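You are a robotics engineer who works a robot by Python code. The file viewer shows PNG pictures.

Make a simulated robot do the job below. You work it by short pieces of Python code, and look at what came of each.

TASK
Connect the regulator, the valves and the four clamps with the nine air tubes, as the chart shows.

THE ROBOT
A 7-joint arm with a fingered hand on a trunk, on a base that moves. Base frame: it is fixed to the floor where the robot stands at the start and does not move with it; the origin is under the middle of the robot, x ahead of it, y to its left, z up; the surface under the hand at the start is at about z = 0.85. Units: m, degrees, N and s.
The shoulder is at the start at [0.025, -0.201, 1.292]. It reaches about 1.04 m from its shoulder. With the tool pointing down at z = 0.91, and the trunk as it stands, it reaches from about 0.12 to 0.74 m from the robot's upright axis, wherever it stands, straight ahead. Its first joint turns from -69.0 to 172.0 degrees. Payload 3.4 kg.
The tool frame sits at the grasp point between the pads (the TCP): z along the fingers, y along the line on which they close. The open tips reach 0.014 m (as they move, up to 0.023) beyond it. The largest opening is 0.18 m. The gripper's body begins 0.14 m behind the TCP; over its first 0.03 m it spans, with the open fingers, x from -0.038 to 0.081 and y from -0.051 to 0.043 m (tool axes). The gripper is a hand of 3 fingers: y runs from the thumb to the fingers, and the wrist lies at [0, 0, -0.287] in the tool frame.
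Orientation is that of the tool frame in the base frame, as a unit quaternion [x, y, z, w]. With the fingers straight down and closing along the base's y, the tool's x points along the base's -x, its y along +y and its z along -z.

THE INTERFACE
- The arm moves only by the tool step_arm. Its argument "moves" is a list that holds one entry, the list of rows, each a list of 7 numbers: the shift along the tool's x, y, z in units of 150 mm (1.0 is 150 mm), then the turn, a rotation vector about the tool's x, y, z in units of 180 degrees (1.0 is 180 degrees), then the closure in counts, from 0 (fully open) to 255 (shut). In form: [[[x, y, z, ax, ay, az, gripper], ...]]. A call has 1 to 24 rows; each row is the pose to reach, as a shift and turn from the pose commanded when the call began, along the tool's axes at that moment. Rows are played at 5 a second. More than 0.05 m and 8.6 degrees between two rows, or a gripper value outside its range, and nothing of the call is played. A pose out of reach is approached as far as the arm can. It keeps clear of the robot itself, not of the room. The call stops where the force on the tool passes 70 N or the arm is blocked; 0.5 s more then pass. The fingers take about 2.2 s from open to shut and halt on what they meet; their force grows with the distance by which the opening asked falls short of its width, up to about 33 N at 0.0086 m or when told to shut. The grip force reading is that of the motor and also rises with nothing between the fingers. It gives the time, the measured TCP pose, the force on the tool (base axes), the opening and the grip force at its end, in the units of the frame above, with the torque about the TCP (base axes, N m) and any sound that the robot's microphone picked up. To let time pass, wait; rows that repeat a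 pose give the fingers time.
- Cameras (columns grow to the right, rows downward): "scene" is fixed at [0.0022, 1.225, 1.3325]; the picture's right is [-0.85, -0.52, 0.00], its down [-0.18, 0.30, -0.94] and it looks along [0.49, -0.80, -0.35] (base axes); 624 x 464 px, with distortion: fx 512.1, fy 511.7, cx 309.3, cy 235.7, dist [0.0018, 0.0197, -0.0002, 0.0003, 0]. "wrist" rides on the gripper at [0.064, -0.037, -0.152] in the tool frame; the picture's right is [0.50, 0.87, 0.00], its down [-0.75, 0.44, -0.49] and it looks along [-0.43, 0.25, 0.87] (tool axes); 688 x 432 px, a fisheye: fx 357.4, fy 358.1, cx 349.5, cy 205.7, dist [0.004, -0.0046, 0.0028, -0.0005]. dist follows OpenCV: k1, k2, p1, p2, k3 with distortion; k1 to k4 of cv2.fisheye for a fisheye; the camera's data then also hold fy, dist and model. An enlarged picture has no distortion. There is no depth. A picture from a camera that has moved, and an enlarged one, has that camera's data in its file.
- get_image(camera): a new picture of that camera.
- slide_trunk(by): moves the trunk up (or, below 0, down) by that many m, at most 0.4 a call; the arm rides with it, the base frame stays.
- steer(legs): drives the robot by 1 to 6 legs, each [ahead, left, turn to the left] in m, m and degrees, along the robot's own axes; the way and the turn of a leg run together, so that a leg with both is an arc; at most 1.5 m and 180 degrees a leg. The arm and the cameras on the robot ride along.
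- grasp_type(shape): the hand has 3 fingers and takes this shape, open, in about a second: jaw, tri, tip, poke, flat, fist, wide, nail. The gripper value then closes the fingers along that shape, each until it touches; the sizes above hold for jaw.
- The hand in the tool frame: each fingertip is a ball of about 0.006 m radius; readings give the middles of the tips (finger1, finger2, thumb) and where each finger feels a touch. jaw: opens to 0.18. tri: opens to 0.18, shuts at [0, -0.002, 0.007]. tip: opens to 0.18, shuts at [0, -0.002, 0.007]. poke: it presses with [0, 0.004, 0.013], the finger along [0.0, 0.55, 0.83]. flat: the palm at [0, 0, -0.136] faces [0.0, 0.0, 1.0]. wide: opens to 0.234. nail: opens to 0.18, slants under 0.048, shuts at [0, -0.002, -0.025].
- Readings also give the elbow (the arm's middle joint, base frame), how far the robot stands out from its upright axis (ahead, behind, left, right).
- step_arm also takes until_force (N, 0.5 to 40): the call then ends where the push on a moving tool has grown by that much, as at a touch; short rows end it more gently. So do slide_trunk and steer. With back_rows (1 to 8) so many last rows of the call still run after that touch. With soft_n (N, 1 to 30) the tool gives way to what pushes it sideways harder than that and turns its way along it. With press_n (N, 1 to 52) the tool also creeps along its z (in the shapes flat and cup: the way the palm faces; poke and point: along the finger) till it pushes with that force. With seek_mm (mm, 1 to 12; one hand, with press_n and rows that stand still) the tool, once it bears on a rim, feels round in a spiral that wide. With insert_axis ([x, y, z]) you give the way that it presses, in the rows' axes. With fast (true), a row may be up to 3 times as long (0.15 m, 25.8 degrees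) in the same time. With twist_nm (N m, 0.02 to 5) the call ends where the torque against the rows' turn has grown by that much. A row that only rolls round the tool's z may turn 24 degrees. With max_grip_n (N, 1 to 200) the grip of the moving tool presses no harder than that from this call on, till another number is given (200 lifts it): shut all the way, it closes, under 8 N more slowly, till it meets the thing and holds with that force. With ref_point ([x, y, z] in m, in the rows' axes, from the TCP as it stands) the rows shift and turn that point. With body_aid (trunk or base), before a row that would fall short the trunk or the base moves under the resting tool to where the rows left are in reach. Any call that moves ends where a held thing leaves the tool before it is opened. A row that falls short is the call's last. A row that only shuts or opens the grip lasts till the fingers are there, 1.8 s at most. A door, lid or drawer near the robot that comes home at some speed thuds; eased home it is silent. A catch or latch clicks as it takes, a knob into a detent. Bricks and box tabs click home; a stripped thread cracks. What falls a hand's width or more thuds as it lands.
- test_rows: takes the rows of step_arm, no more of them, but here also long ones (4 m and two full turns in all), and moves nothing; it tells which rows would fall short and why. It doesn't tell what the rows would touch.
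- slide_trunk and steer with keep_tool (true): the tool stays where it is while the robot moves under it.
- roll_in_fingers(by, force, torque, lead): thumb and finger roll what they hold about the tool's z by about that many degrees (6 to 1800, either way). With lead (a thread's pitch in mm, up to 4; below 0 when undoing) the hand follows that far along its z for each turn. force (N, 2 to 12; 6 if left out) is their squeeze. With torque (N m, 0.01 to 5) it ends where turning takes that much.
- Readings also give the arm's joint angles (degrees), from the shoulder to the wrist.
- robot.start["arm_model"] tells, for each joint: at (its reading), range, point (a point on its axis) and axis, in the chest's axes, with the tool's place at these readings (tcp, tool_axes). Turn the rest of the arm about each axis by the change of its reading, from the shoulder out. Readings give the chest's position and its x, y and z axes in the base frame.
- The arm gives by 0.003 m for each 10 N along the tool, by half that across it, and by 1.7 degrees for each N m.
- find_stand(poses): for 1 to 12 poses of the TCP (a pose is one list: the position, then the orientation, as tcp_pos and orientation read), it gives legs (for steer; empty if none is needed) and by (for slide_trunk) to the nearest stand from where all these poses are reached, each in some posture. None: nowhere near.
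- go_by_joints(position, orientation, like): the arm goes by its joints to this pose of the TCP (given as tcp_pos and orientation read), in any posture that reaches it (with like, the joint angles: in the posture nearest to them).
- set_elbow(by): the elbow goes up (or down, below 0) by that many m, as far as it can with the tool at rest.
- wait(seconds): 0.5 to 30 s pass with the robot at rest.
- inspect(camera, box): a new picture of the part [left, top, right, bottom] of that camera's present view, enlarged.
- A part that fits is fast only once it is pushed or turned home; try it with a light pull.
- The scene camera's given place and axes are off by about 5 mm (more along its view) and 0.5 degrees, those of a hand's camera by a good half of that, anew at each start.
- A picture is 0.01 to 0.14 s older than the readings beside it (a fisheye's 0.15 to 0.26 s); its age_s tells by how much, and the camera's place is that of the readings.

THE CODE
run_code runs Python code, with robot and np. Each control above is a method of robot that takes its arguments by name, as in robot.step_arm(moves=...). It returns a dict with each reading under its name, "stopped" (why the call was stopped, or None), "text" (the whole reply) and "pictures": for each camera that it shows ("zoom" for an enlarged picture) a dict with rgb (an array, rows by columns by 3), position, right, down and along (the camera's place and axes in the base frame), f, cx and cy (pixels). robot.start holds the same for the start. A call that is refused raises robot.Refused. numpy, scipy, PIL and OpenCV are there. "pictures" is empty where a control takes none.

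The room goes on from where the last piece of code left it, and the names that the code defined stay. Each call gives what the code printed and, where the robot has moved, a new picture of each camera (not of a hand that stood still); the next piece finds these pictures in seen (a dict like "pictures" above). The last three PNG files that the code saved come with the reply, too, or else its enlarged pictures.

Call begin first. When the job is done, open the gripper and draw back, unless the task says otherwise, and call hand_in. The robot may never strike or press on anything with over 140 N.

Request:
begin()

```text
The code runs in /workdir/runs/start0.
time: 0.0
tcp_pos: [0.3679, -0.3987, 1.1435]
orientation: [0.0, 1.0, 0.001, -0.001]
force: [0.3, 0.4, 0.3]
torque: [-0.01, -0.04, -0.02]
gripper_width: 0.1799
finger_force: 0.1
shape: jaw
fingertips: [[0.0831, 0.0488, 0.0073], [-0.083, 0.0476, 0.0073], [-0.0001, -0.0961, 0.007]]
joint angles: [3.6, 111.7, 3.6, 112.0, -67.8, 87.7, 111.7]
elbow: [0.0499, -0.5591, 1.4384]
trunk travel left (down, up): [-0.398, 0.144]
robot x, y, heading: [0.0001, -0.0014, 0.3]
stands out: [0.461, 0.266, 0.252, 0.647]
chest position: [0.0064, -0.0084, 1.2916]
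chest axes: [[0.9999, 0.0001, -0.017], [0.0, 1.0, 0.0058], [0.017, -0.0058, 0.9998]]
at 0 s; pictures: scene, wrist
```

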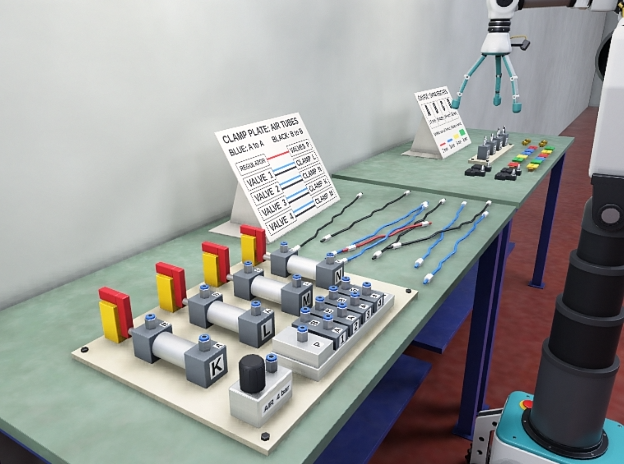

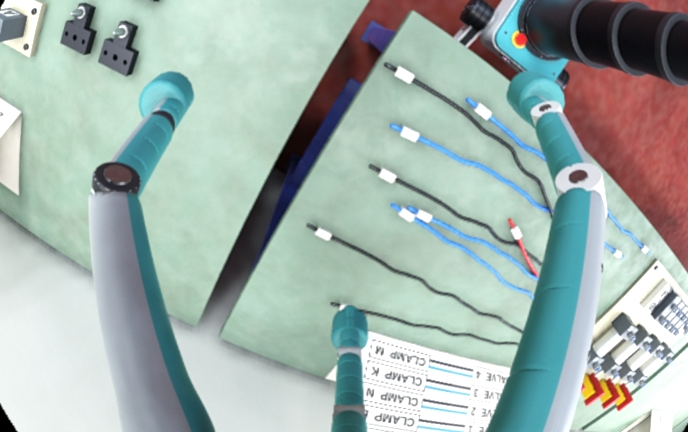

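```python
import json
for k,v in robot.start.items():
    if k not in('pictures','text'): print(k,v)
for c,p in robot.start['pictures'].items():
    print(c,{k:v for k,v in p.items() if k!='rgb'})
a=robot.inspect(camera='scene',box=[205,105,355,245])
b=robot.inspect(camera='scene',box=[200,230,420,430])
c=robot.inspect(camera='scene',box=[280,170,510,300])
print(a['text'])
```

```text
stopped None
time 0.0
tcp_pos [0.3679, -0.3987, 1.1435]
orientation [0.0, 1.0, 0.001, -0.001]
force [0.3, 0.4, 0.3]
torque [-0.01, -0.04, -0.02]
gripper_width 0.1799
finger_force 0.1
shape jaw
fingertips [[0.0831, 0.0488, 0.0073], [-0.083, 0.0476, 0.0073], [-0.0001, -0.0961, 0.007]]
joint angles [3.6, 111.7, 3.6, 112.0, -67.8, 87.7, 111.7]
elbow [0.0499, -0.5591, 1.4384]
trunk travel left (down, up) [-0.398, 0.144]
robot x, y, heading [0.0001, -0.0014, 0.3]
stands out [0.461, 0.266, 0.252, 0.647]
chest position [0.0064, -0.0084, 1.2916]
chest axes [[0.9999, 0.0001, -0.017], [0.0, 1.0, 0.0058], [0.017, -0.0058, 0.9998]]
arm_model {'at': [3.57, 111.72, 3.56, 112.02, -67.78, 87.68, 111.71], 'range': [[-66.0, 170.0], [-23.0, 147.0], [-147.0, 147.0], [2.0, 144.0], [-164.0, 164.0], [-115.0, 115.0], [-172.0, 172.0]], 'point': [[0.0181, -0.1185, 0.0013], [0.0181, -0.1935, 0.0017], [0.0153, -0.3004, 0.045], [0.0408, -0.5493, 0.1498], [0.1576, -0.5347, 0.1592], [0.3574, -0.3838, 0.1513], [0.3584, -0.3844, 0.0963]], 'axis': [[-0.0001, -1.0, 0.0058], [-0.998, -0.0003, -0.0638], [-0.0237, -0.9268, 0.3747], [-0.1211, 0.3747, 0.9192], [0.9289, 0.3693, -0.0282], [-0.3699, 0.929, -0.0161], [0.0173, -0.0104, -0.9998]], 'slides': [False, False, False, False, False, False, False], 'tcp': [0.3624, -0.3868, -0.1359], 'tool_axes': [[-0.9998, -0.0002, -0.0173], [-0.0001, 0.9999, -0.0104], [0.0173, -0.0104, -0.9998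]]}
scene {'position': array([0.0022, 1.225 , 1.3325]), 'right': array([-0.8522, -0.5233,  0.    ]), 'down': array([-0.1836,  0.299 , -0.9364]), 'along': array([ 0.49  , -0.798 , -0.3509]), 'f': 512.1, 'cx': 309.3, 'cy': 235.7, 'fy': 511.7, 'dist': array([ 0.0018,  0.0197, -0.0002,  0.0003,  0.    ]), 'model': 'radial', 'age_s': 0.038}
wrist {'position': array([ 0.3048, -0.4353,  1.297 ]), 'right': array([-0.4997,  0.8662,  0.0031]), 'down': array([0.7544, 0.4334, 0.4929]), 'along': array([ 0.4257,  0.2488, -0.87  ]), 'f': 357.4, 'cx': 349.5, 'cy': 205.7, 'fy': 358.1, 'dist': array([ 0.004 , -0.0046,  0.0028, -0.0005]), 'model': 'fisheye', 'age_s': 0.176}
3.27 times; it has an f, cx and cy of its own
at 0 s; pictures: 002_zoom.png, 003_zoom.png, 004_zoom.png
```

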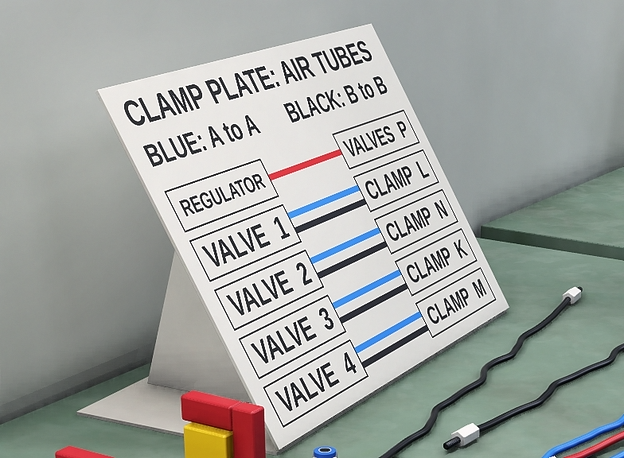

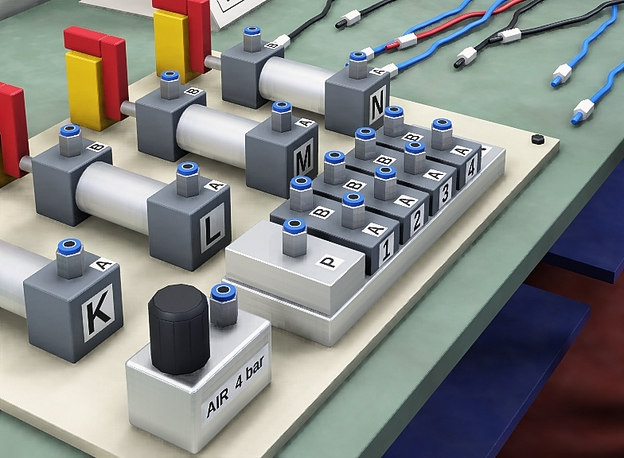

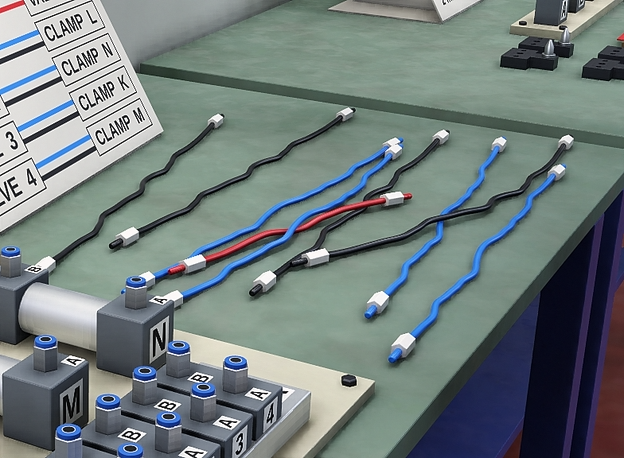

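```python
import cv2, time
from PIL import Image
from scipy.spatial.transform import Rotation as Rot, Slerp
np.set_printoptions(precision=4,suppress=True,linewidth=150)
def KD(p):
    K=np.array([[p['f'],0,p['cx']],[0,p.get('fy',p['f']),p['cy']],[0,0,1.]])
    return K,p.get('dist',None),p.get('model',None)
def camR(p): return np.array([p['right'],p['down'],p['along']]).T
def ray(p,uv):
    K,D,m=KD(p); uv=np.array(uv,float).reshape(-1,1,2)
    if m=='fisheye': n=cv2.fisheye.undistortPoints(uv,K,np.array(D,float))
    elif D is not None: n=cv2.undistortPoints(uv,K,np.array(D,float))
    else: n=cv2.undistortPoints(uv,K,None)
    n=n.reshape(-1,2); d=np.c_[n,np.ones(len(n))]@camR(p).T
    d/=np.linalg.norm(d,axis=1)[:,None]
    return d if len(d)>1 else d[0]
def onz(p,uv,z):
    d=ray(p,uv); o=np.array(p['position'])
    return o+d*((z-o[2])/d[...,2])[...,None]
def proj(p,P):
    K,D,m=KD(p); Q=(np.array(P,float).reshape(-1,3)-p['position'])@camR(p)
    if m=='fisheye': u=cv2.fisheye.projectPoints(Q.reshape(-1,1,3),np.zeros(3),np.zeros(3),K,np.array(D,float))[0]
    else: u=cv2.projectPoints(Q,np.zeros(3),np.zeros(3),K,None if D is None else np.array(D,float))[0]
    u=u.reshape(-1,2); return u if len(u)>1 else u[0]
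def tri(obs):
    A=np.zeros((3,3));b=np.zeros(3)
    for p,uv in obs:
        d=ray(p,uv);M=np.eye(3)-np.outer(d,d);A+=M;b+=M@p['position']
    X=np.linalg.solve(A,b)
    return X,[np.linalg.norm(np.cross(ray(p,uv),X-p['position'])) for p,uv in obs]
S0=robot.start['pictures']['scene'];W0=robot.start['pictures']['wrist']
for n,uv in dict(pl1=(72,353),pl2=(266,455),pl3=(418,292),edge1=(516,208),edge2=(305,463),back=(0,303),chart1=(268,243),chart2=(341,196),t1=(425,283),t2=(489,202),t3=(361,193),t4=(300,247)).items():
    print(n,onz(S0,uv,0.85))
print(tri([(S0,(361,193)),(W0,(333,304))]),tri([(S0,(409,191)),(W0,(308,226))]),tri([(S0,(489,201)),(W0,(386,64))]))
print(a['pictures']['zoom'].keys())
```

```text
pl1 [0.7212 0.809  0.85  ]
pl2 [0.3124 0.8235 0.85  ]
pl3 [0.3094 0.2937 0.85  ]
edge1 [ 0.2534 -0.4221  0.85  ]
edge2 [0.2639 0.809  0.85  ]
back [0.9994 0.7732 0.85  ]
chart1 [0.7388 0.2295 0.85  ]
chart2 [ 0.7851 -0.2551  0.85  ]
t1 [0.3117 0.2449 0.85  ]
t2 [ 0.3413 -0.4447  0.85  ]
t3 [ 0.7439 -0.3241  0.85  ]
t4 [0.6533 0.2097 0.85  ]
(array([ 0.6987, -0.2405,  0.8716]), [np.float64(0.006677515911083012), np.float64(0.006677515911083015)]) (array([ 0.5756, -0.3473,  0.8731]), [np.float64(0.004780659203736706), np.float64(0.004780659203736768)]) (array([ 0.3268, -0.3721,  0.8742]), [np.float64(0.00014253955016231538), np.float64(0.00014253955016229852)])
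dict_keys(['position', 'right', 'down', 'along', 'f', 'cx', 'cy', 'age_s', 'rgb'])
at 0 s; pictures: none, as the robot has not moved
```

```python
st=dict(robot.start); G=[0]
def upd(r):
    global st
    if 'tcp_pos' in r: st=r
    return r
def cur(): return np.array(st['tcp_pos'],float),Rot.from_quat(st['orientation'])
def brief(r=None):
    r=r or st
    print('t',r['time'],'pos',r['tcp_pos'],'q',r['orientation'],'F',r['force'],'T',r.get('torque'),'w',r['gripper_width'],'ff',r['finger_force'],'stop',r['stopped'],'J',r.get('joint angles'))
def rows_to(wps,g=None,ds=0.04,da=7.5,p0=None,R0=None):
    if p0 is None: p0,R0=cur()
    g=G[0] if g is None else g
    out=[];pa,Ra=p0,R0
    for pb,Rb in wps:
        pb=np.array(pb,float)
        rv=(Ra.inv()*Rb).as_rotvec()
        n=max(1,int(np.ceil(np.linalg.norm(pb-pa)/ds)),int(np.ceil(np.degrees(np.linalg.norm(rv))/da)))
        for i in range(1,n+1):
            out.append((pa+(pb-pa)*i/n,Ra*Rot.from_rotvec(rv*i/n)))
        pa,Ra=pb,Rb
    return out
def enc(poses,g,p0=None,R0=None):
    if p0 is None: p0,R0=cur()
    return [[*map(float,R0.inv().apply(p-p0)/0.15),*map(float,(R0.inv()*R).as_rotvec()/np.pi),float(g)] for p,R in poses]
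def path(wps,g=None,ds=0.04,da=7.5,**kw):
    if g is not None: G[0]=g
    P=rows_to(wps,ds=ds,da=da)
    while P:
        n=min(len(P),22)
        r=upd(robot.step_arm(moves=[enc(P[:n],G[0])],**kw))
        if r['stopped']: print('STOP',r['stopped']); return r
        P=P[n:]
    return r
def go(p,R=None,**kw):
    return path([(p,R if R is not None else cur()[1])],**kw)
def test(wps):
    P=[(np.array(p,float),R) for p,R in wps]
    r=robot.test_rows(moves=[enc(P,G[0])]); return r['text']
def RfromZY(z,y):
    z=np.array(z,float);z/=np.linalg.norm(z);y=np.array(y,float);y-=z*(y@z);y/=np.linalg.norm(y)
    return Rot.from_matrix(np.c_[np.cross(y,z),y,z])
RD=RfromZY([0,0,-1],[0,1,0])
def save(name,img): Image.fromarray(np.ascontiguousarray(img).astype(np.uint8)).save(name)
def wimg(): return robot.get_image(camera='wrist')['pictures']['wrist']
def zoom(cam,box): return robot.inspect(camera=cam,box=[int(x) for x in box])['pictures']['zoom']
p,R=cur()
CAMP=R.inv().apply(W0['position']-p); CAMR=R.inv().as_matrix()@camR(W0)
print(CAMP,CAMR)
r=upd(robot.grasp_type(shape='flat'));print(r['text'])
print(test([([0.45,-0.1,1.15],RD)]))
```

```text
[ 0.0634 -0.0363 -0.1534] [[ 0.4997 -0.7534 -0.4274]
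 [ 0.8662  0.4344  0.2471]
 [-0.0004 -0.4935  0.8696]]
time: 0.9
tcp_pos: [0.3677, -0.3984, 1.143]
orientation: [0.0, 1.0, 0.001, -0.001]
force: [0.2, -0.1, 1.0]
torque: [-0.01, -0.01, 0.0]
gripper_width: 0.0
finger_force: 0.0
shape: flat
fingertips: [[0.0024, 0.0083, 0.0202], [-0.0063, 0.0006, 0.0227], [0.0001, 0.0733, -0.0143]]
joint angles: [3.5, 111.7, 3.6, 112.0, -67.8, 87.7, 111.7]
elbow: [0.0499, -0.5591, 1.4384]
trunk travel left (down, up): [-0.398, 0.144]
robot x, y, heading: [0.0001, -0.0014, 0.3]
stands out: [0.436, 0.266, 0.252, 0.647]
chest position: [0.0064, -0.0084, 1.2916]
chest axes: [[0.9999, 0.0001, -0.017], [0.0, 1.0, 0.0058], [0.017, -0.0058, 0.9998]]
every row is in reach
fingertips at the last pose, as now bent (base frame): [[0.448, -0.092, 1.131], [0.456, -0.099, 1.13], [0.45, -0.027, 1.166]]
at 1 s; pictures: scene, wrist
```

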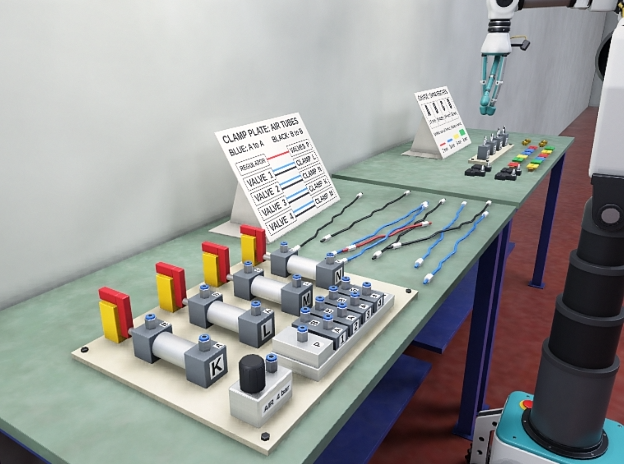

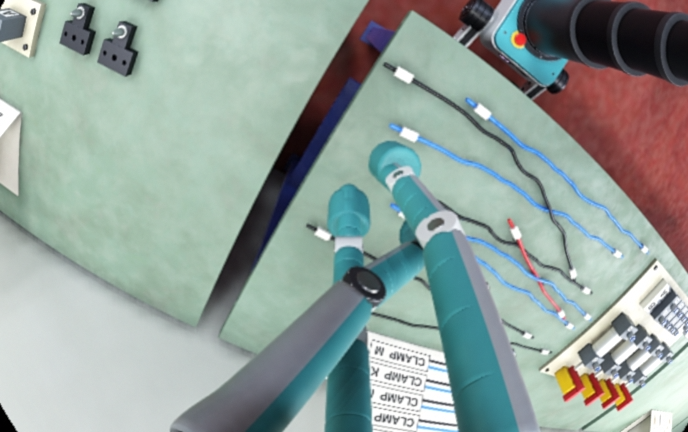

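```python
r=upd(robot.grasp_type(shape='jaw'))
r=go([0.40,-0.2,1.12],RD,g=0);brief()
V={}
V['t1']=wimg()
r=go([0.40,0.08,1.12],RD);brief()
V['t2']=wimg()
save('a.png',cv2.resize(V['t1']['rgb'],None,fx=2,fy=2,interpolation=cv2.INTER_CUBIC))
save('b.png',cv2.resize(V['t2']['rgb'],None,fx=2,fy=2,interpolation=cv2.INTER_CUBIC))
```

```text
t 4.4 pos [0.3995, -0.1981, 1.1227] q [0.0, 1.0, -0.001, 0.0] F [0.0, 0.5, -0.6] T [0.02, 0.03, 0.0] w 0.1801 ff 0.1 stop None J [-26.9, 136.8, 29.7, 118.0, -56.0, 66.7, 134.4]
t 7.0 pos [0.3994, -0.0349, 1.1214] q [0.0, 1.0, -0.001, 0.0] F [-0.8, 0.5, 0.5] T [0.02, 0.04, -0.02] w 0.1801 ff 0.1 stop None J [-65.6, 147.1, 80.1, 110.3, -70.7, 86.6, 165.1]
at 7 s; pictures: scene, wrist, a.png, b.png
```

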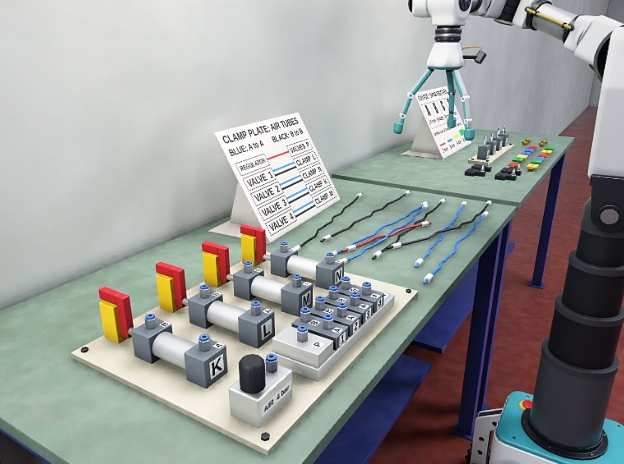

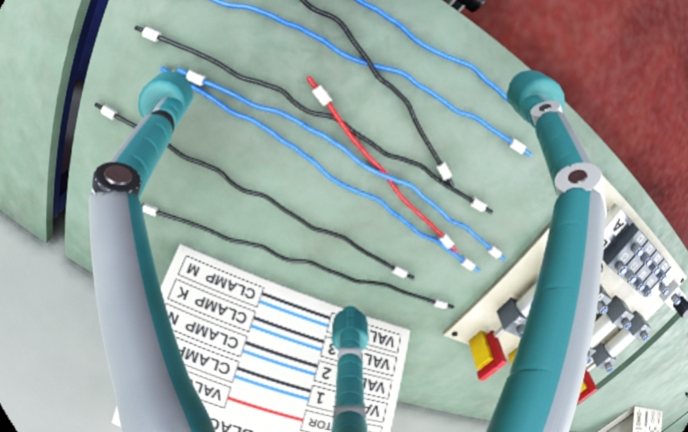

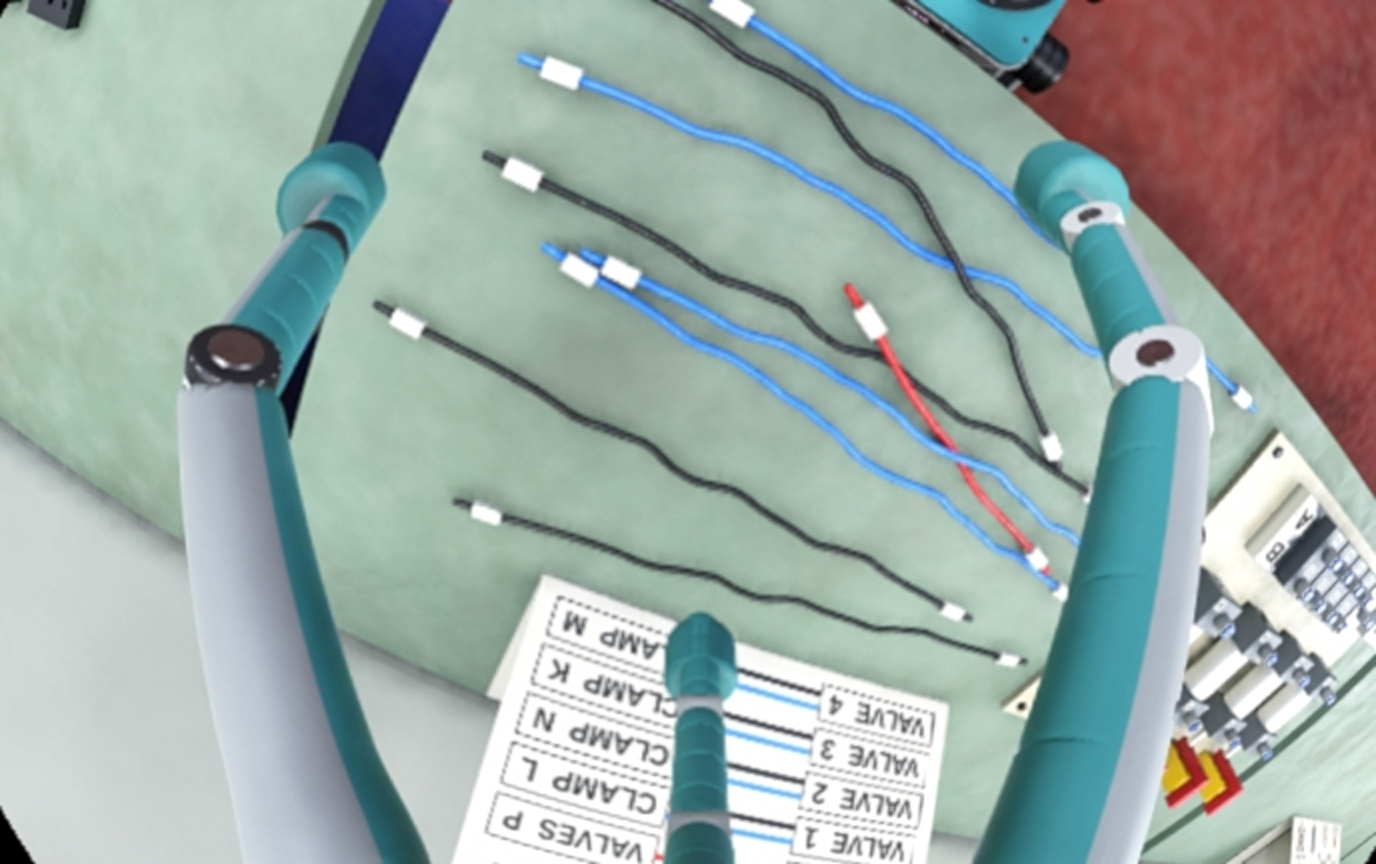

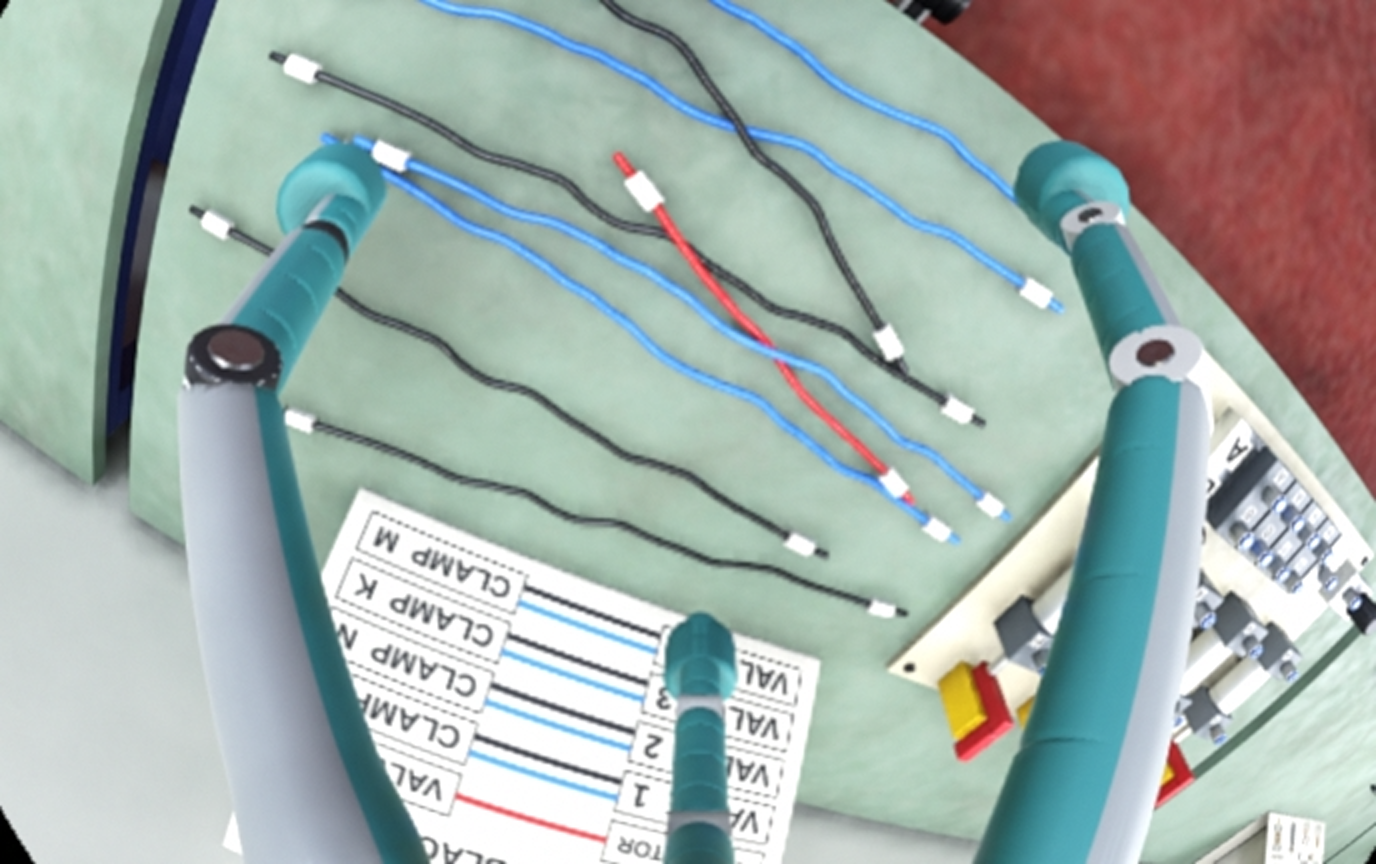

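```python
def t2(a,b): 
    X,e=tri([(V['t1'],np.array(a)/2-0.25),(V['t2'],np.array(b)/2-0.25)]);return X,np.round(e,4)
for a_,b_ in [((522,173),(301,68)),((621,271),(391,156)),((407,323),(216,224)),((486,513),(299,420)),((869,322),(643,191)),((1050,447),(888,342)),((1037,559),(892,483)),((953,611),(799,545)),((1008,660),(882,609)),((1241,398),(1036,294))]:
    print(t2(a_,b_))
r=go([0.42,-0.25,1.12],RD);brief()
FT={}
for sh in ['jaw','tri','tip','nail']:
    r=upd(robot.grasp_type(shape=sh));FT[sh]=[]
    for g in [0,100,150,180,200,215,225,235,245,255]:
        r=upd(robot.step_arm(moves=[[[0,0,0,0,0,0,g]]*3]))
        FT[sh].append((g,r['gripper_width'],r['fingertips']));print(sh,g,r['gripper_width'],r['finger_force'],r['fingertips'])
        if g==225: V[sh]=wimg()
save('a.png',np.vstack([np.hstack([V['jaw']['rgb'],V['tri']['rgb']]),np.hstack([V['tip']['rgb'],V['nail']['rgb']])]))
```

```text
(array([ 0.4552, -0.2905,  0.8514]), array([0.0001, 0.0001]))
(array([ 0.482 , -0.2077,  0.8518]), array([0.0002, 0.0002]))
(array([ 0.5835, -0.3207,  0.8517]), array([0.0007, 0.0007]))
(array([ 0.7028, -0.2127,  0.8534]), array([0.0008, 0.0008]))
(array([ 0.4289, -0.0564,  0.8594]), array([0.0002, 0.0002]))
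(array([0.4346, 0.1265, 0.8584]), array([0., 0.]))
(array([0.5179, 0.1923, 0.8668]), array([0.0005, 0.0005]))
(array([0.5987, 0.1665, 0.8647]), array([0.0007, 0.0007]))
(array([0.6262, 0.2713, 0.8616]), array([0., 0.]))
(array([0.3311, 0.0985, 1.001 ]), array([0.0161, 0.0161]))
t 9.6 pos [0.4208, -0.2523, 1.1186] q [-0.001, 1.0, 0.003, 0.0] F [-0.4, 0.5, -0.3] T [-0.01, -0.02, -0.03] w 0.1801 ff 0.0 stop None J [-47.1, 119.1, 55.7, 112.6, -71.1, 86.2, 135.0]
jaw 0 0.1801 0.0 [[0.0842, 0.0484, 0.0071], [-0.0844, 0.0478, 0.0073], [-0.0003, -0.0972, 0.0065]]
jaw 100 0.1103 0.1 [[0.053, 0.0302, 0.0087], [-0.0518, 0.0304, 0.0079], [0.0001, -0.0608, 0.0078]]
jaw 150 0.0732 0.0 [[0.0371, 0.022, 0.0074], [-0.0372, 0.0204, 0.0064], [0.0, -0.0438, 0.0081]]
jaw 180 0.0526 0.1 [[0.0277, 0.0165, 0.008], [-0.0286, 0.0166, 0.007], [0.0002, -0.0333, 0.0068]]
jaw 200 0.0375 0.1 [[0.0217, 0.0129, 0.0078], [-0.022, 0.0128, 0.0083], [0.0005, -0.0256, 0.0077]]
jaw 215 0.0264 0.0 [[0.0174, 0.0098, 0.0077], [-0.0169, 0.0094, 0.0069], [-0.0001, -0.0197, 0.0082]]
jaw 225 0.0196 0.1 [[0.0146, 0.0079, 0.0062], [-0.0139, 0.0082, 0.0069], [0.0, -0.017, 0.0068]]
jaw 235 0.0141 0.1 [[0.0115, 0.0069, 0.0078], [-0.0111, 0.0062, 0.007], [-0.0007, -0.0139, 0.0068]]
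jaw 245 0.0064 0.1 [[0.0072, 0.0045, 0.0061], [-0.0075, 0.0039, 0.0072], [0.0003, -0.0091, 0.0071]]
jaw 255 0.0 33.4 [[-0.0338, -0.0036, -0.009], [0.0171, -0.0222, -0.0062], [0.0004, 0.0203, -0.0035]]
tri 0 0.1798 0.1 [[0.0835, 0.0479, 0.0077], [-0.0844, 0.0494, 0.0076], [-0.0008, -0.0962, 0.0067]]
tri 100 0.1102 0.0 [[0.0533, 0.0297, 0.008], [-0.0516, 0.0298, 0.0075], [-0.0003, -0.0607, 0.0077]]
tri 150 0.0737 0.0 [[0.0382, 0.0222, 0.0065], [-0.0368, 0.021, 0.0062], [-0.0001, -0.0433, 0.007]]
tri 180 0.052 0.2 [[0.0292, 0.0166, 0.008], [-0.0295, 0.0161, 0.0072], [-0.0006, -0.0329, 0.0079]]
tri 200 0.0384 0.1 [[0.0214, 0.0124, 0.0075], [-0.0223, 0.0127, 0.0074], [-0.0004, -0.0263, 0.0066]]
tri 215 0.0278 0.0 [[0.0163, 0.0105, 0.007], [-0.0186, 0.0102, 0.0067], [0.0001, -0.0206, 0.0073]]
tri 225 0.0215 0.0 [[0.0145, 0.0078, 0.0073], [-0.0151, 0.009, 0.0076], [-0.0003, -0.0173, 0.0069]]
tri 235 0.0138 0.0 [[0.0107, 0.0061, 0.0068], [-0.011, 0.0062, 0.0072], [0.0002, -0.0127, 0.007]]
tri 245 0.008 0.0 [[0.0094, 0.0045, 0.0075], [-0.0089, 0.0049, 0.0072], [0.0002, -0.0094, 0.0067]]
tri 255 0.0001 32.8 [[0.0026, 0.0044, 0.0073], [-0.0038, 0.0043, 0.0075], [-0.0004, -0.0001, 0.0038]]
tip 0 0.1799 0.0 [[0.0839, 0.0477, 0.0068], [-0.0829, 0.0482, 0.0084], [0.0, -0.0964, 0.0074]]
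tip 100 0.1088 0.0 [[0.0533, 0.0296, 0.0075], [-0.0521, 0.0307, 0.0075], [-0.0004, -0.0613, 0.0068]]
tip 150 0.0741 0.2 [[0.0373, 0.0209, 0.0063], [-0.0371, 0.0218, 0.0075], [0.0, -0.0426, 0.0071]]
tip 180 0.052 0.0 [[0.0291, 0.0174, 0.0075], [-0.0279, 0.016, 0.0074], [0.0005, -0.0332, 0.0085]]
tip 200 0.0395 0.1 [[0.0214, 0.0136, 0.0074], [-0.0219, 0.0129, 0.0068], [0.0, -0.0262, 0.0067]]
tip 215 0.0296 0.2 [[0.0166, 0.0099, 0.0066], [-0.0183, 0.01, 0.0066], [0.0, -0.0196, 0.0074]]
tip 225 0.022 0.0 [[0.0138, 0.0078, 0.0075], [-0.0143, 0.0083, 0.0074], [0.0003, -0.0166, 0.0072]]
tip 235 0.0141 0.0 [[0.0112, 0.0072, 0.0069], [-0.0104, 0.0065, 0.0087], [-0.0003, -0.013, 0.0074]]
tip 245 0.007 0.2 [[0.0055, 0.0034, 0.0063], [-0.0055, 0.0037, 0.0059], [-0.0001, -0.0084, 0.0065]]
tip 255 0.001 33.2 [[0.004, 0.0038, 0.0075], [-0.0033, 0.005, 0.0061], [0.0, -0.0009, 0.0035]]
nail 0 0.1798 0.0 [[0.083, 0.048, 0.0071], [-0.0839, 0.0473, 0.0075], [-0.0002, -0.0954, 0.0071]]
nail 100 0.1083 0.0 [[0.0533, 0.031, 0.007], [-0.0522, 0.03, 0.0063], [-0.0003, -0.0613, 0.0071]]
nail 150 0.0738 0.0 [[0.0377, 0.0219, 0.0073], [-0.0372, 0.0221, 0.0068], [0.0, -0.0441, 0.0077]]
nail 180 0.0531 0.0 [[0.0264, 0.0138, -0.0181], [-0.0248, 0.0137, -0.0182], [-0.0002, -0.0303, -0.0185]]
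nail 200 0.0391 0.0 [[0.0218, 0.0124, -0.0248], [-0.0228, 0.0128, -0.0242], [-0.0001, -0.0257, -0.0247]]
nail 215 0.0284 0.0 [[0.0175, 0.0102, -0.0248], [-0.0183, 0.0099, -0.0247], [-0.0007, -0.0199, -0.0248]]
nail 225 0.0213 0.0 [[0.0149, 0.0085, -0.0252], [-0.0152, 0.0076, -0.0254], [-0.0006, -0.0167, -0.0248]]
nail 235 0.0141 0.1 [[0.0108, 0.0067, -0.0252], [-0.0108, 0.0059, -0.0242], [0.0006, -0.013, -0.025]]
nail 245 0.0069 0.0 [[0.0084, 0.0053, -0.0249], [-0.008, 0.0034, -0.0254], [0.0003, -0.0103, -0.0245]]
nail 255 0.0002 33.2 [[0.0044, 0.0028, -0.0261], [-0.0031, 0.0023, -0.0255], [-0.0003, -0.0035, -0.0262]]
at 65 s; pictures: scene, wrist, a.png
```

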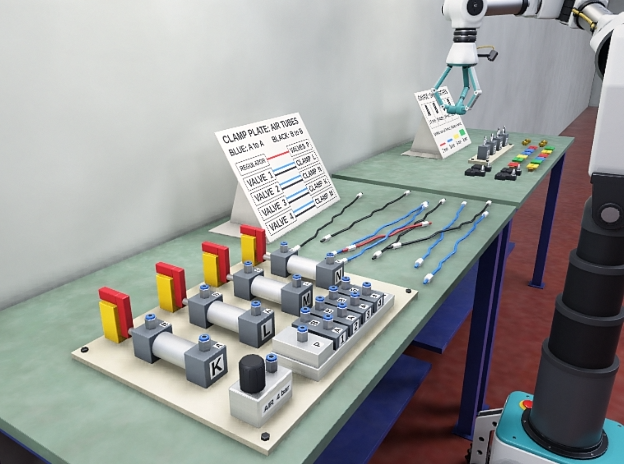

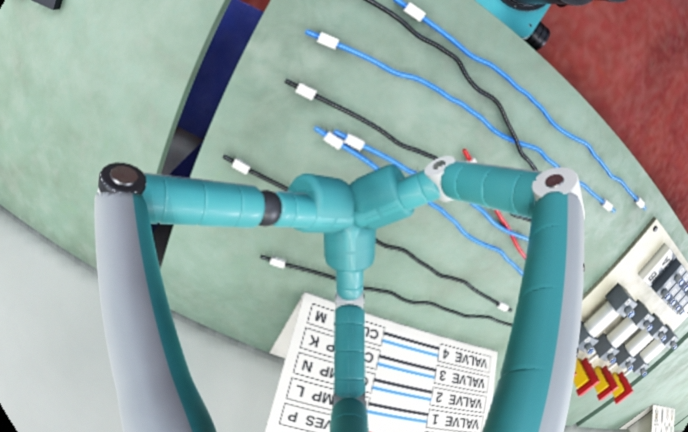

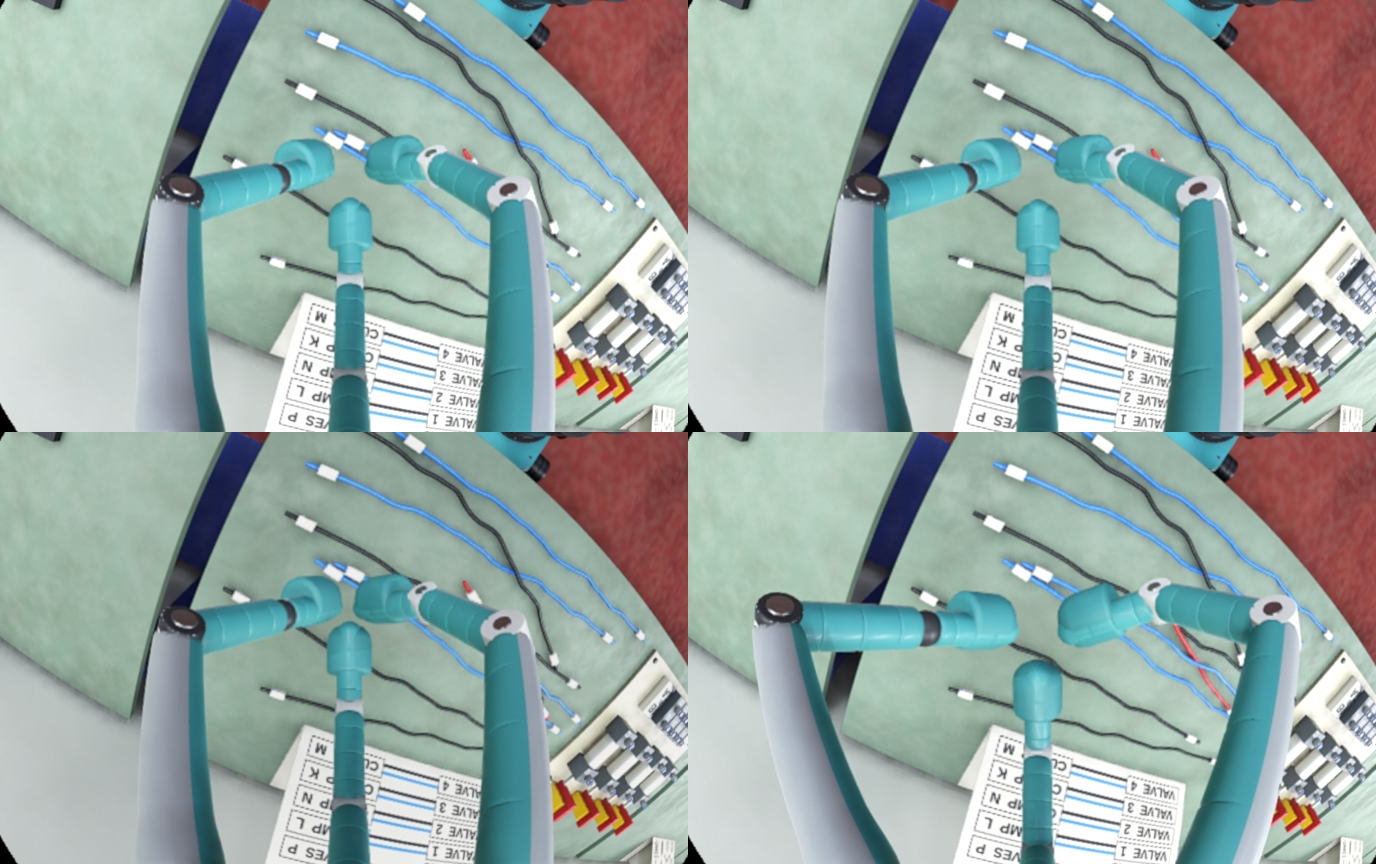

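```python
r=upd(robot.step_arm(moves=[[[0,0,0,0,0,0,100]]*3]))
r=upd(robot.grasp_type(shape='jaw'));G[0]=0
r=go([0.455,-0.29,0.93],RD,g=0);brief()
w=wimg();u=proj(w,[0.4552,-0.2905,0.856]);print(u)
z1=zoom('wrist',[u[0]-57,u[1]-36,u[0]+57,u[1]+36])
r=go([0.41,-0.32,0.90],RD,g=0);brief()
w=wimg();u=proj(w,[0.4552,-0.2905,0.856]);print(u)
z2=zoom('wrist',[u[0]-57,u[1]-36,u[0]+57,u[1]+36])
print({k:v for k,v in z2.items() if k!='rgb'},z2['rgb'].shape)
u=proj(S0,[0.32,0.23,0.856])
z3=zoom('scene',[u[0]-52,u[1]-39,u[0]+52,u[1]+39])
```

```text
t 68.7 pos [0.4531, -0.288, 0.9291] q [0.0, 1.0, -0.001, -0.002] F [0.3, 0.6, -0.1] T [0.02, 0.01, 0.01] w 0.1799 ff 0.0 stop None J [-53.5, 127.3, 29.9, 107.1, -76.6, 56.4, 129.3]
[345.6328 133.5063]
t 69.8 pos [0.4109, -0.3203, 0.8992] q [0.001, 1.0, 0.002, 0.003] F [0.5, 0.3, 0.2] T [0.02, 0.03, -0.03] w 0.1799 ff 0.2 stop None J [-51.1, 120.3, 24.1, 112.2, -83.6, 54.2, 129.8]
[355.5389 225.2937]
{'position': array([ 0.3467, -0.3583,  1.0528]), 'right': array([-0.5005,  0.8658,  0.0022]), 'down': array([0.7512, 0.433 , 0.4981]), 'along': array([ 0.4303,  0.251 , -0.8671]), 'f': 2121.1, 'cx': 309.7, 'cy': 227.3, 'age_s': 0.161} (688, 688, 3)
at 70 s; pictures: scene, wrist, 068_zoom.png, 071_zoom.png, 072_zoom.png
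```

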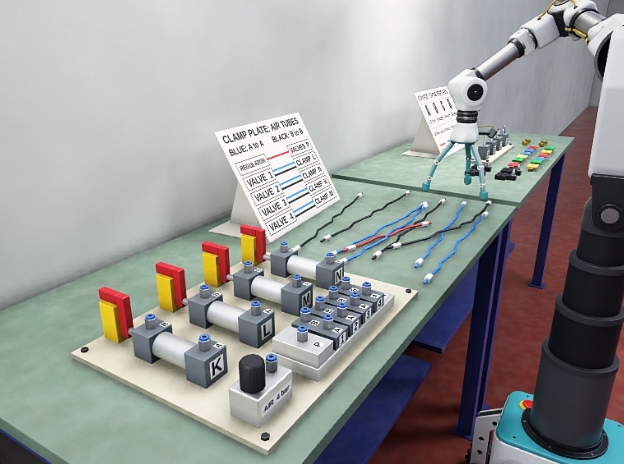

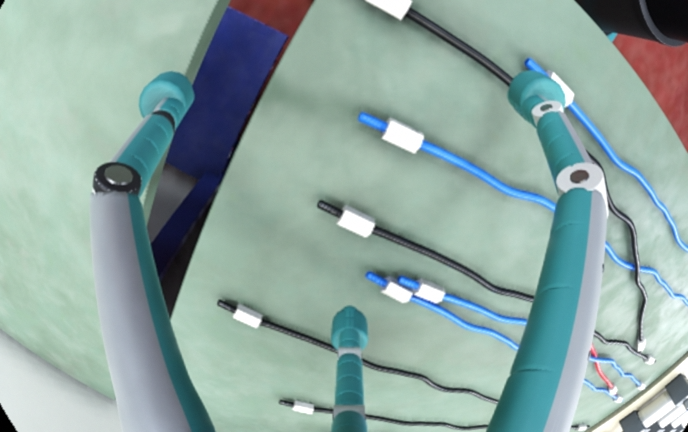

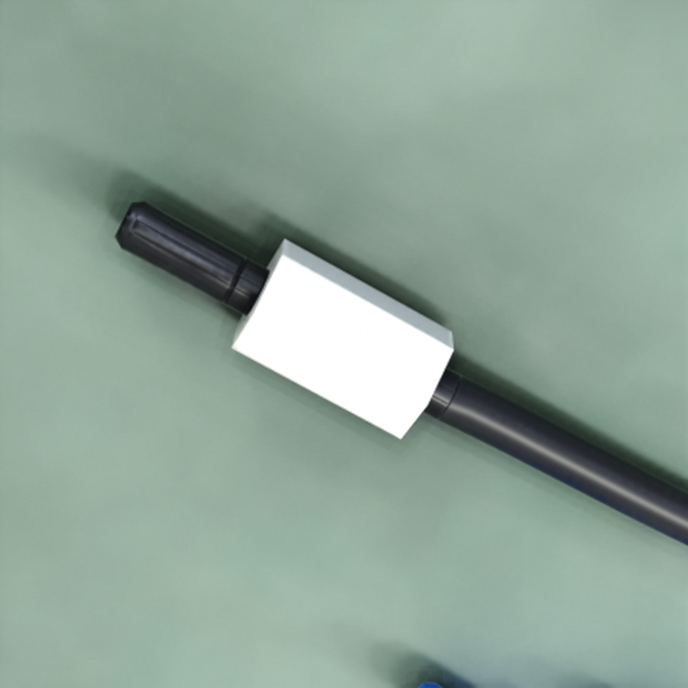

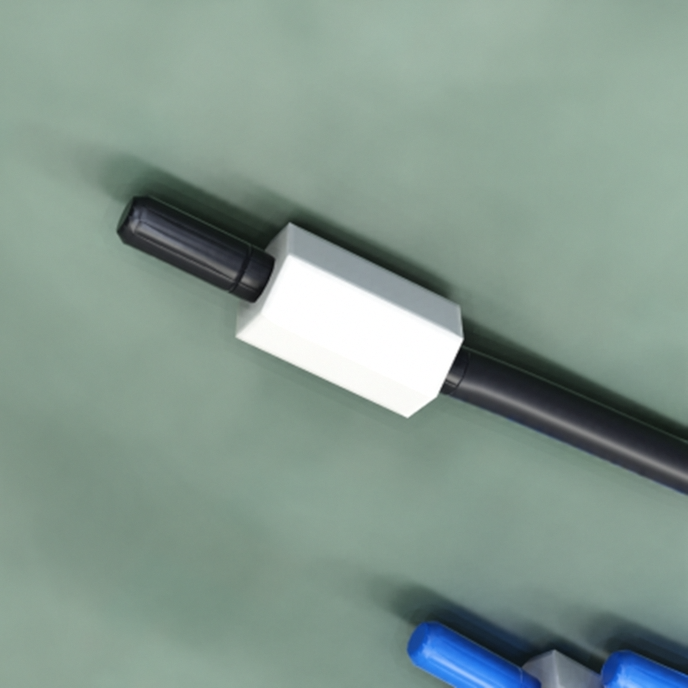

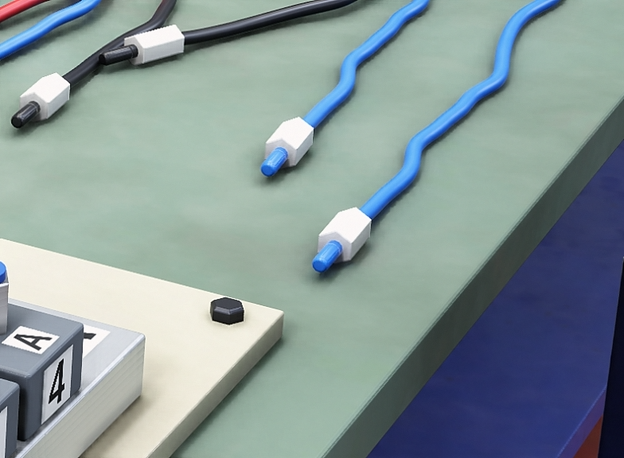

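```python
r=go([0.40,-0.25,1.15],RD,g=0);brief()
r=upd(robot.steer(legs=[[-0.04,0,0],[0,0.62,0]]));print(r['text'])
```

```text
t 71.7 pos [0.3988, -0.2489, 1.1502] q [0.001, 1.0, -0.002, -0.001] F [0.4, 0.6, 0.1] T [-0.03, -0.02, 0.02] w 0.1799 ff 0.2 stop None J [-26.6, 125.8, 35.0, 115.1, -60.9, 79.5, 131.4]
time: 76.0
tcp_pos: [0.36, 0.3696, 1.1494]
orientation: [0.001, 1.0, 0.0, -0.002]
force: [0.2, 0.0, -0.1]
torque: [0.01, -0.02, -0.01]
gripper_width: 0.1799
finger_force: 0.0
shape: jaw
fingertips: [[0.0838, 0.0477, 0.0069], [-0.0842, 0.0484, 0.0066], [0.0001, -0.0956, 0.0078]]
joint angles: [-26.6, 125.6, 35.0, 115.1, -60.9, 79.6, 131.4]
elbow: [0.1192, 0.1216, 1.4907]
trunk travel left (down, up): [-0.397, 0.145]
robot x, y, heading: [-0.04, 0.6245, -0.1]
stands out: [0.496, 0.281, 0.253, 0.602]
chest position: [-0.0323, 0.6128, 1.2903]
chest axes: [[0.9998, 0.0, -0.0177], [0.0002, 1.0, 0.0085], [0.0177, -0.0085, 0.9998]]
at 76 s; pictures: scene, wrist
```

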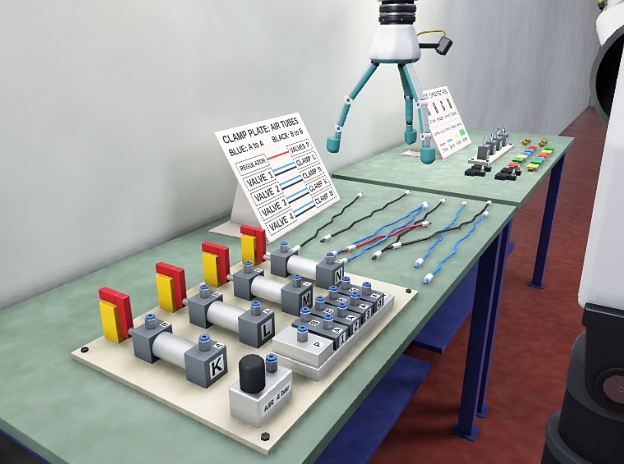

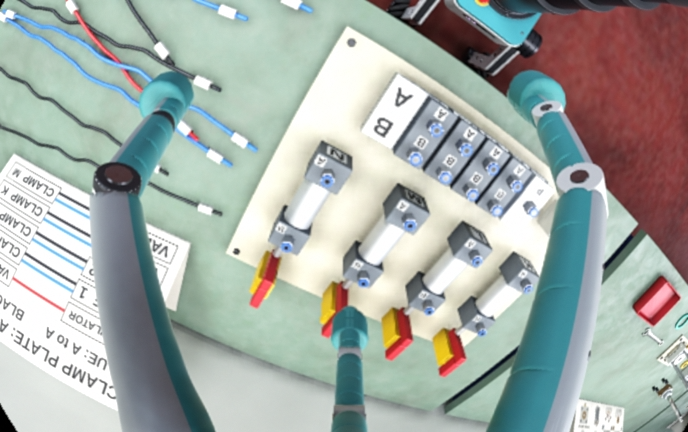

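```python
PL=[]
for p in ([0.40,0.42,1.03],[0.48,0.56,1.03],[0.36,0.58,1.03]):
    r=go(p,RD,g=0);r=upd(robot.wait(seconds=0.6));brief();PL.append(wimg())
    save('p%d.png'%len(PL),cv2.resize(PL[-1]['rgb'],None,fx=2,fy=2,interpolation=cv2.INTER_CUBIC))
```

```text
t 77.9 pos [0.3989, 0.4252, 1.0307] q [0.0, 1.0, -0.001, 0.0] F [-1.1, -0.2, 0.0] T [-0.03, 0.06, 0.01] w 0.1799 ff 0.2 stop None J [-43.8, 136.9, 34.4, 113.0, -66.3, 61.2, 137.8]
t 80.1 pos [0.4693, 0.537, 1.0295] q [0.0, 1.0, 0.0, 0.0] F [-0.1, 1.0, -0.4] T [0.02, 0.0, -0.01] w 0.1799 ff 0.1 stop None J [-66.2, 147.0, 62.2, 96.3, -72.3, 74.1, 146.2]
t 81.7 pos [0.3681, 0.5742, 1.031] q [0.0, 1.0, 0.003, 0.0] F [-0.8, 0.1, -0.2] T [0.01, 0.01, 0.0] w 0.1799 ff 0.0 stop None J [-65.4, 147.3, 66.4, 112.7, -75.3, 73.3, 163.8]
at 82 s; pictures: scene, wrist, p1.png, p2.png, p3.png
```

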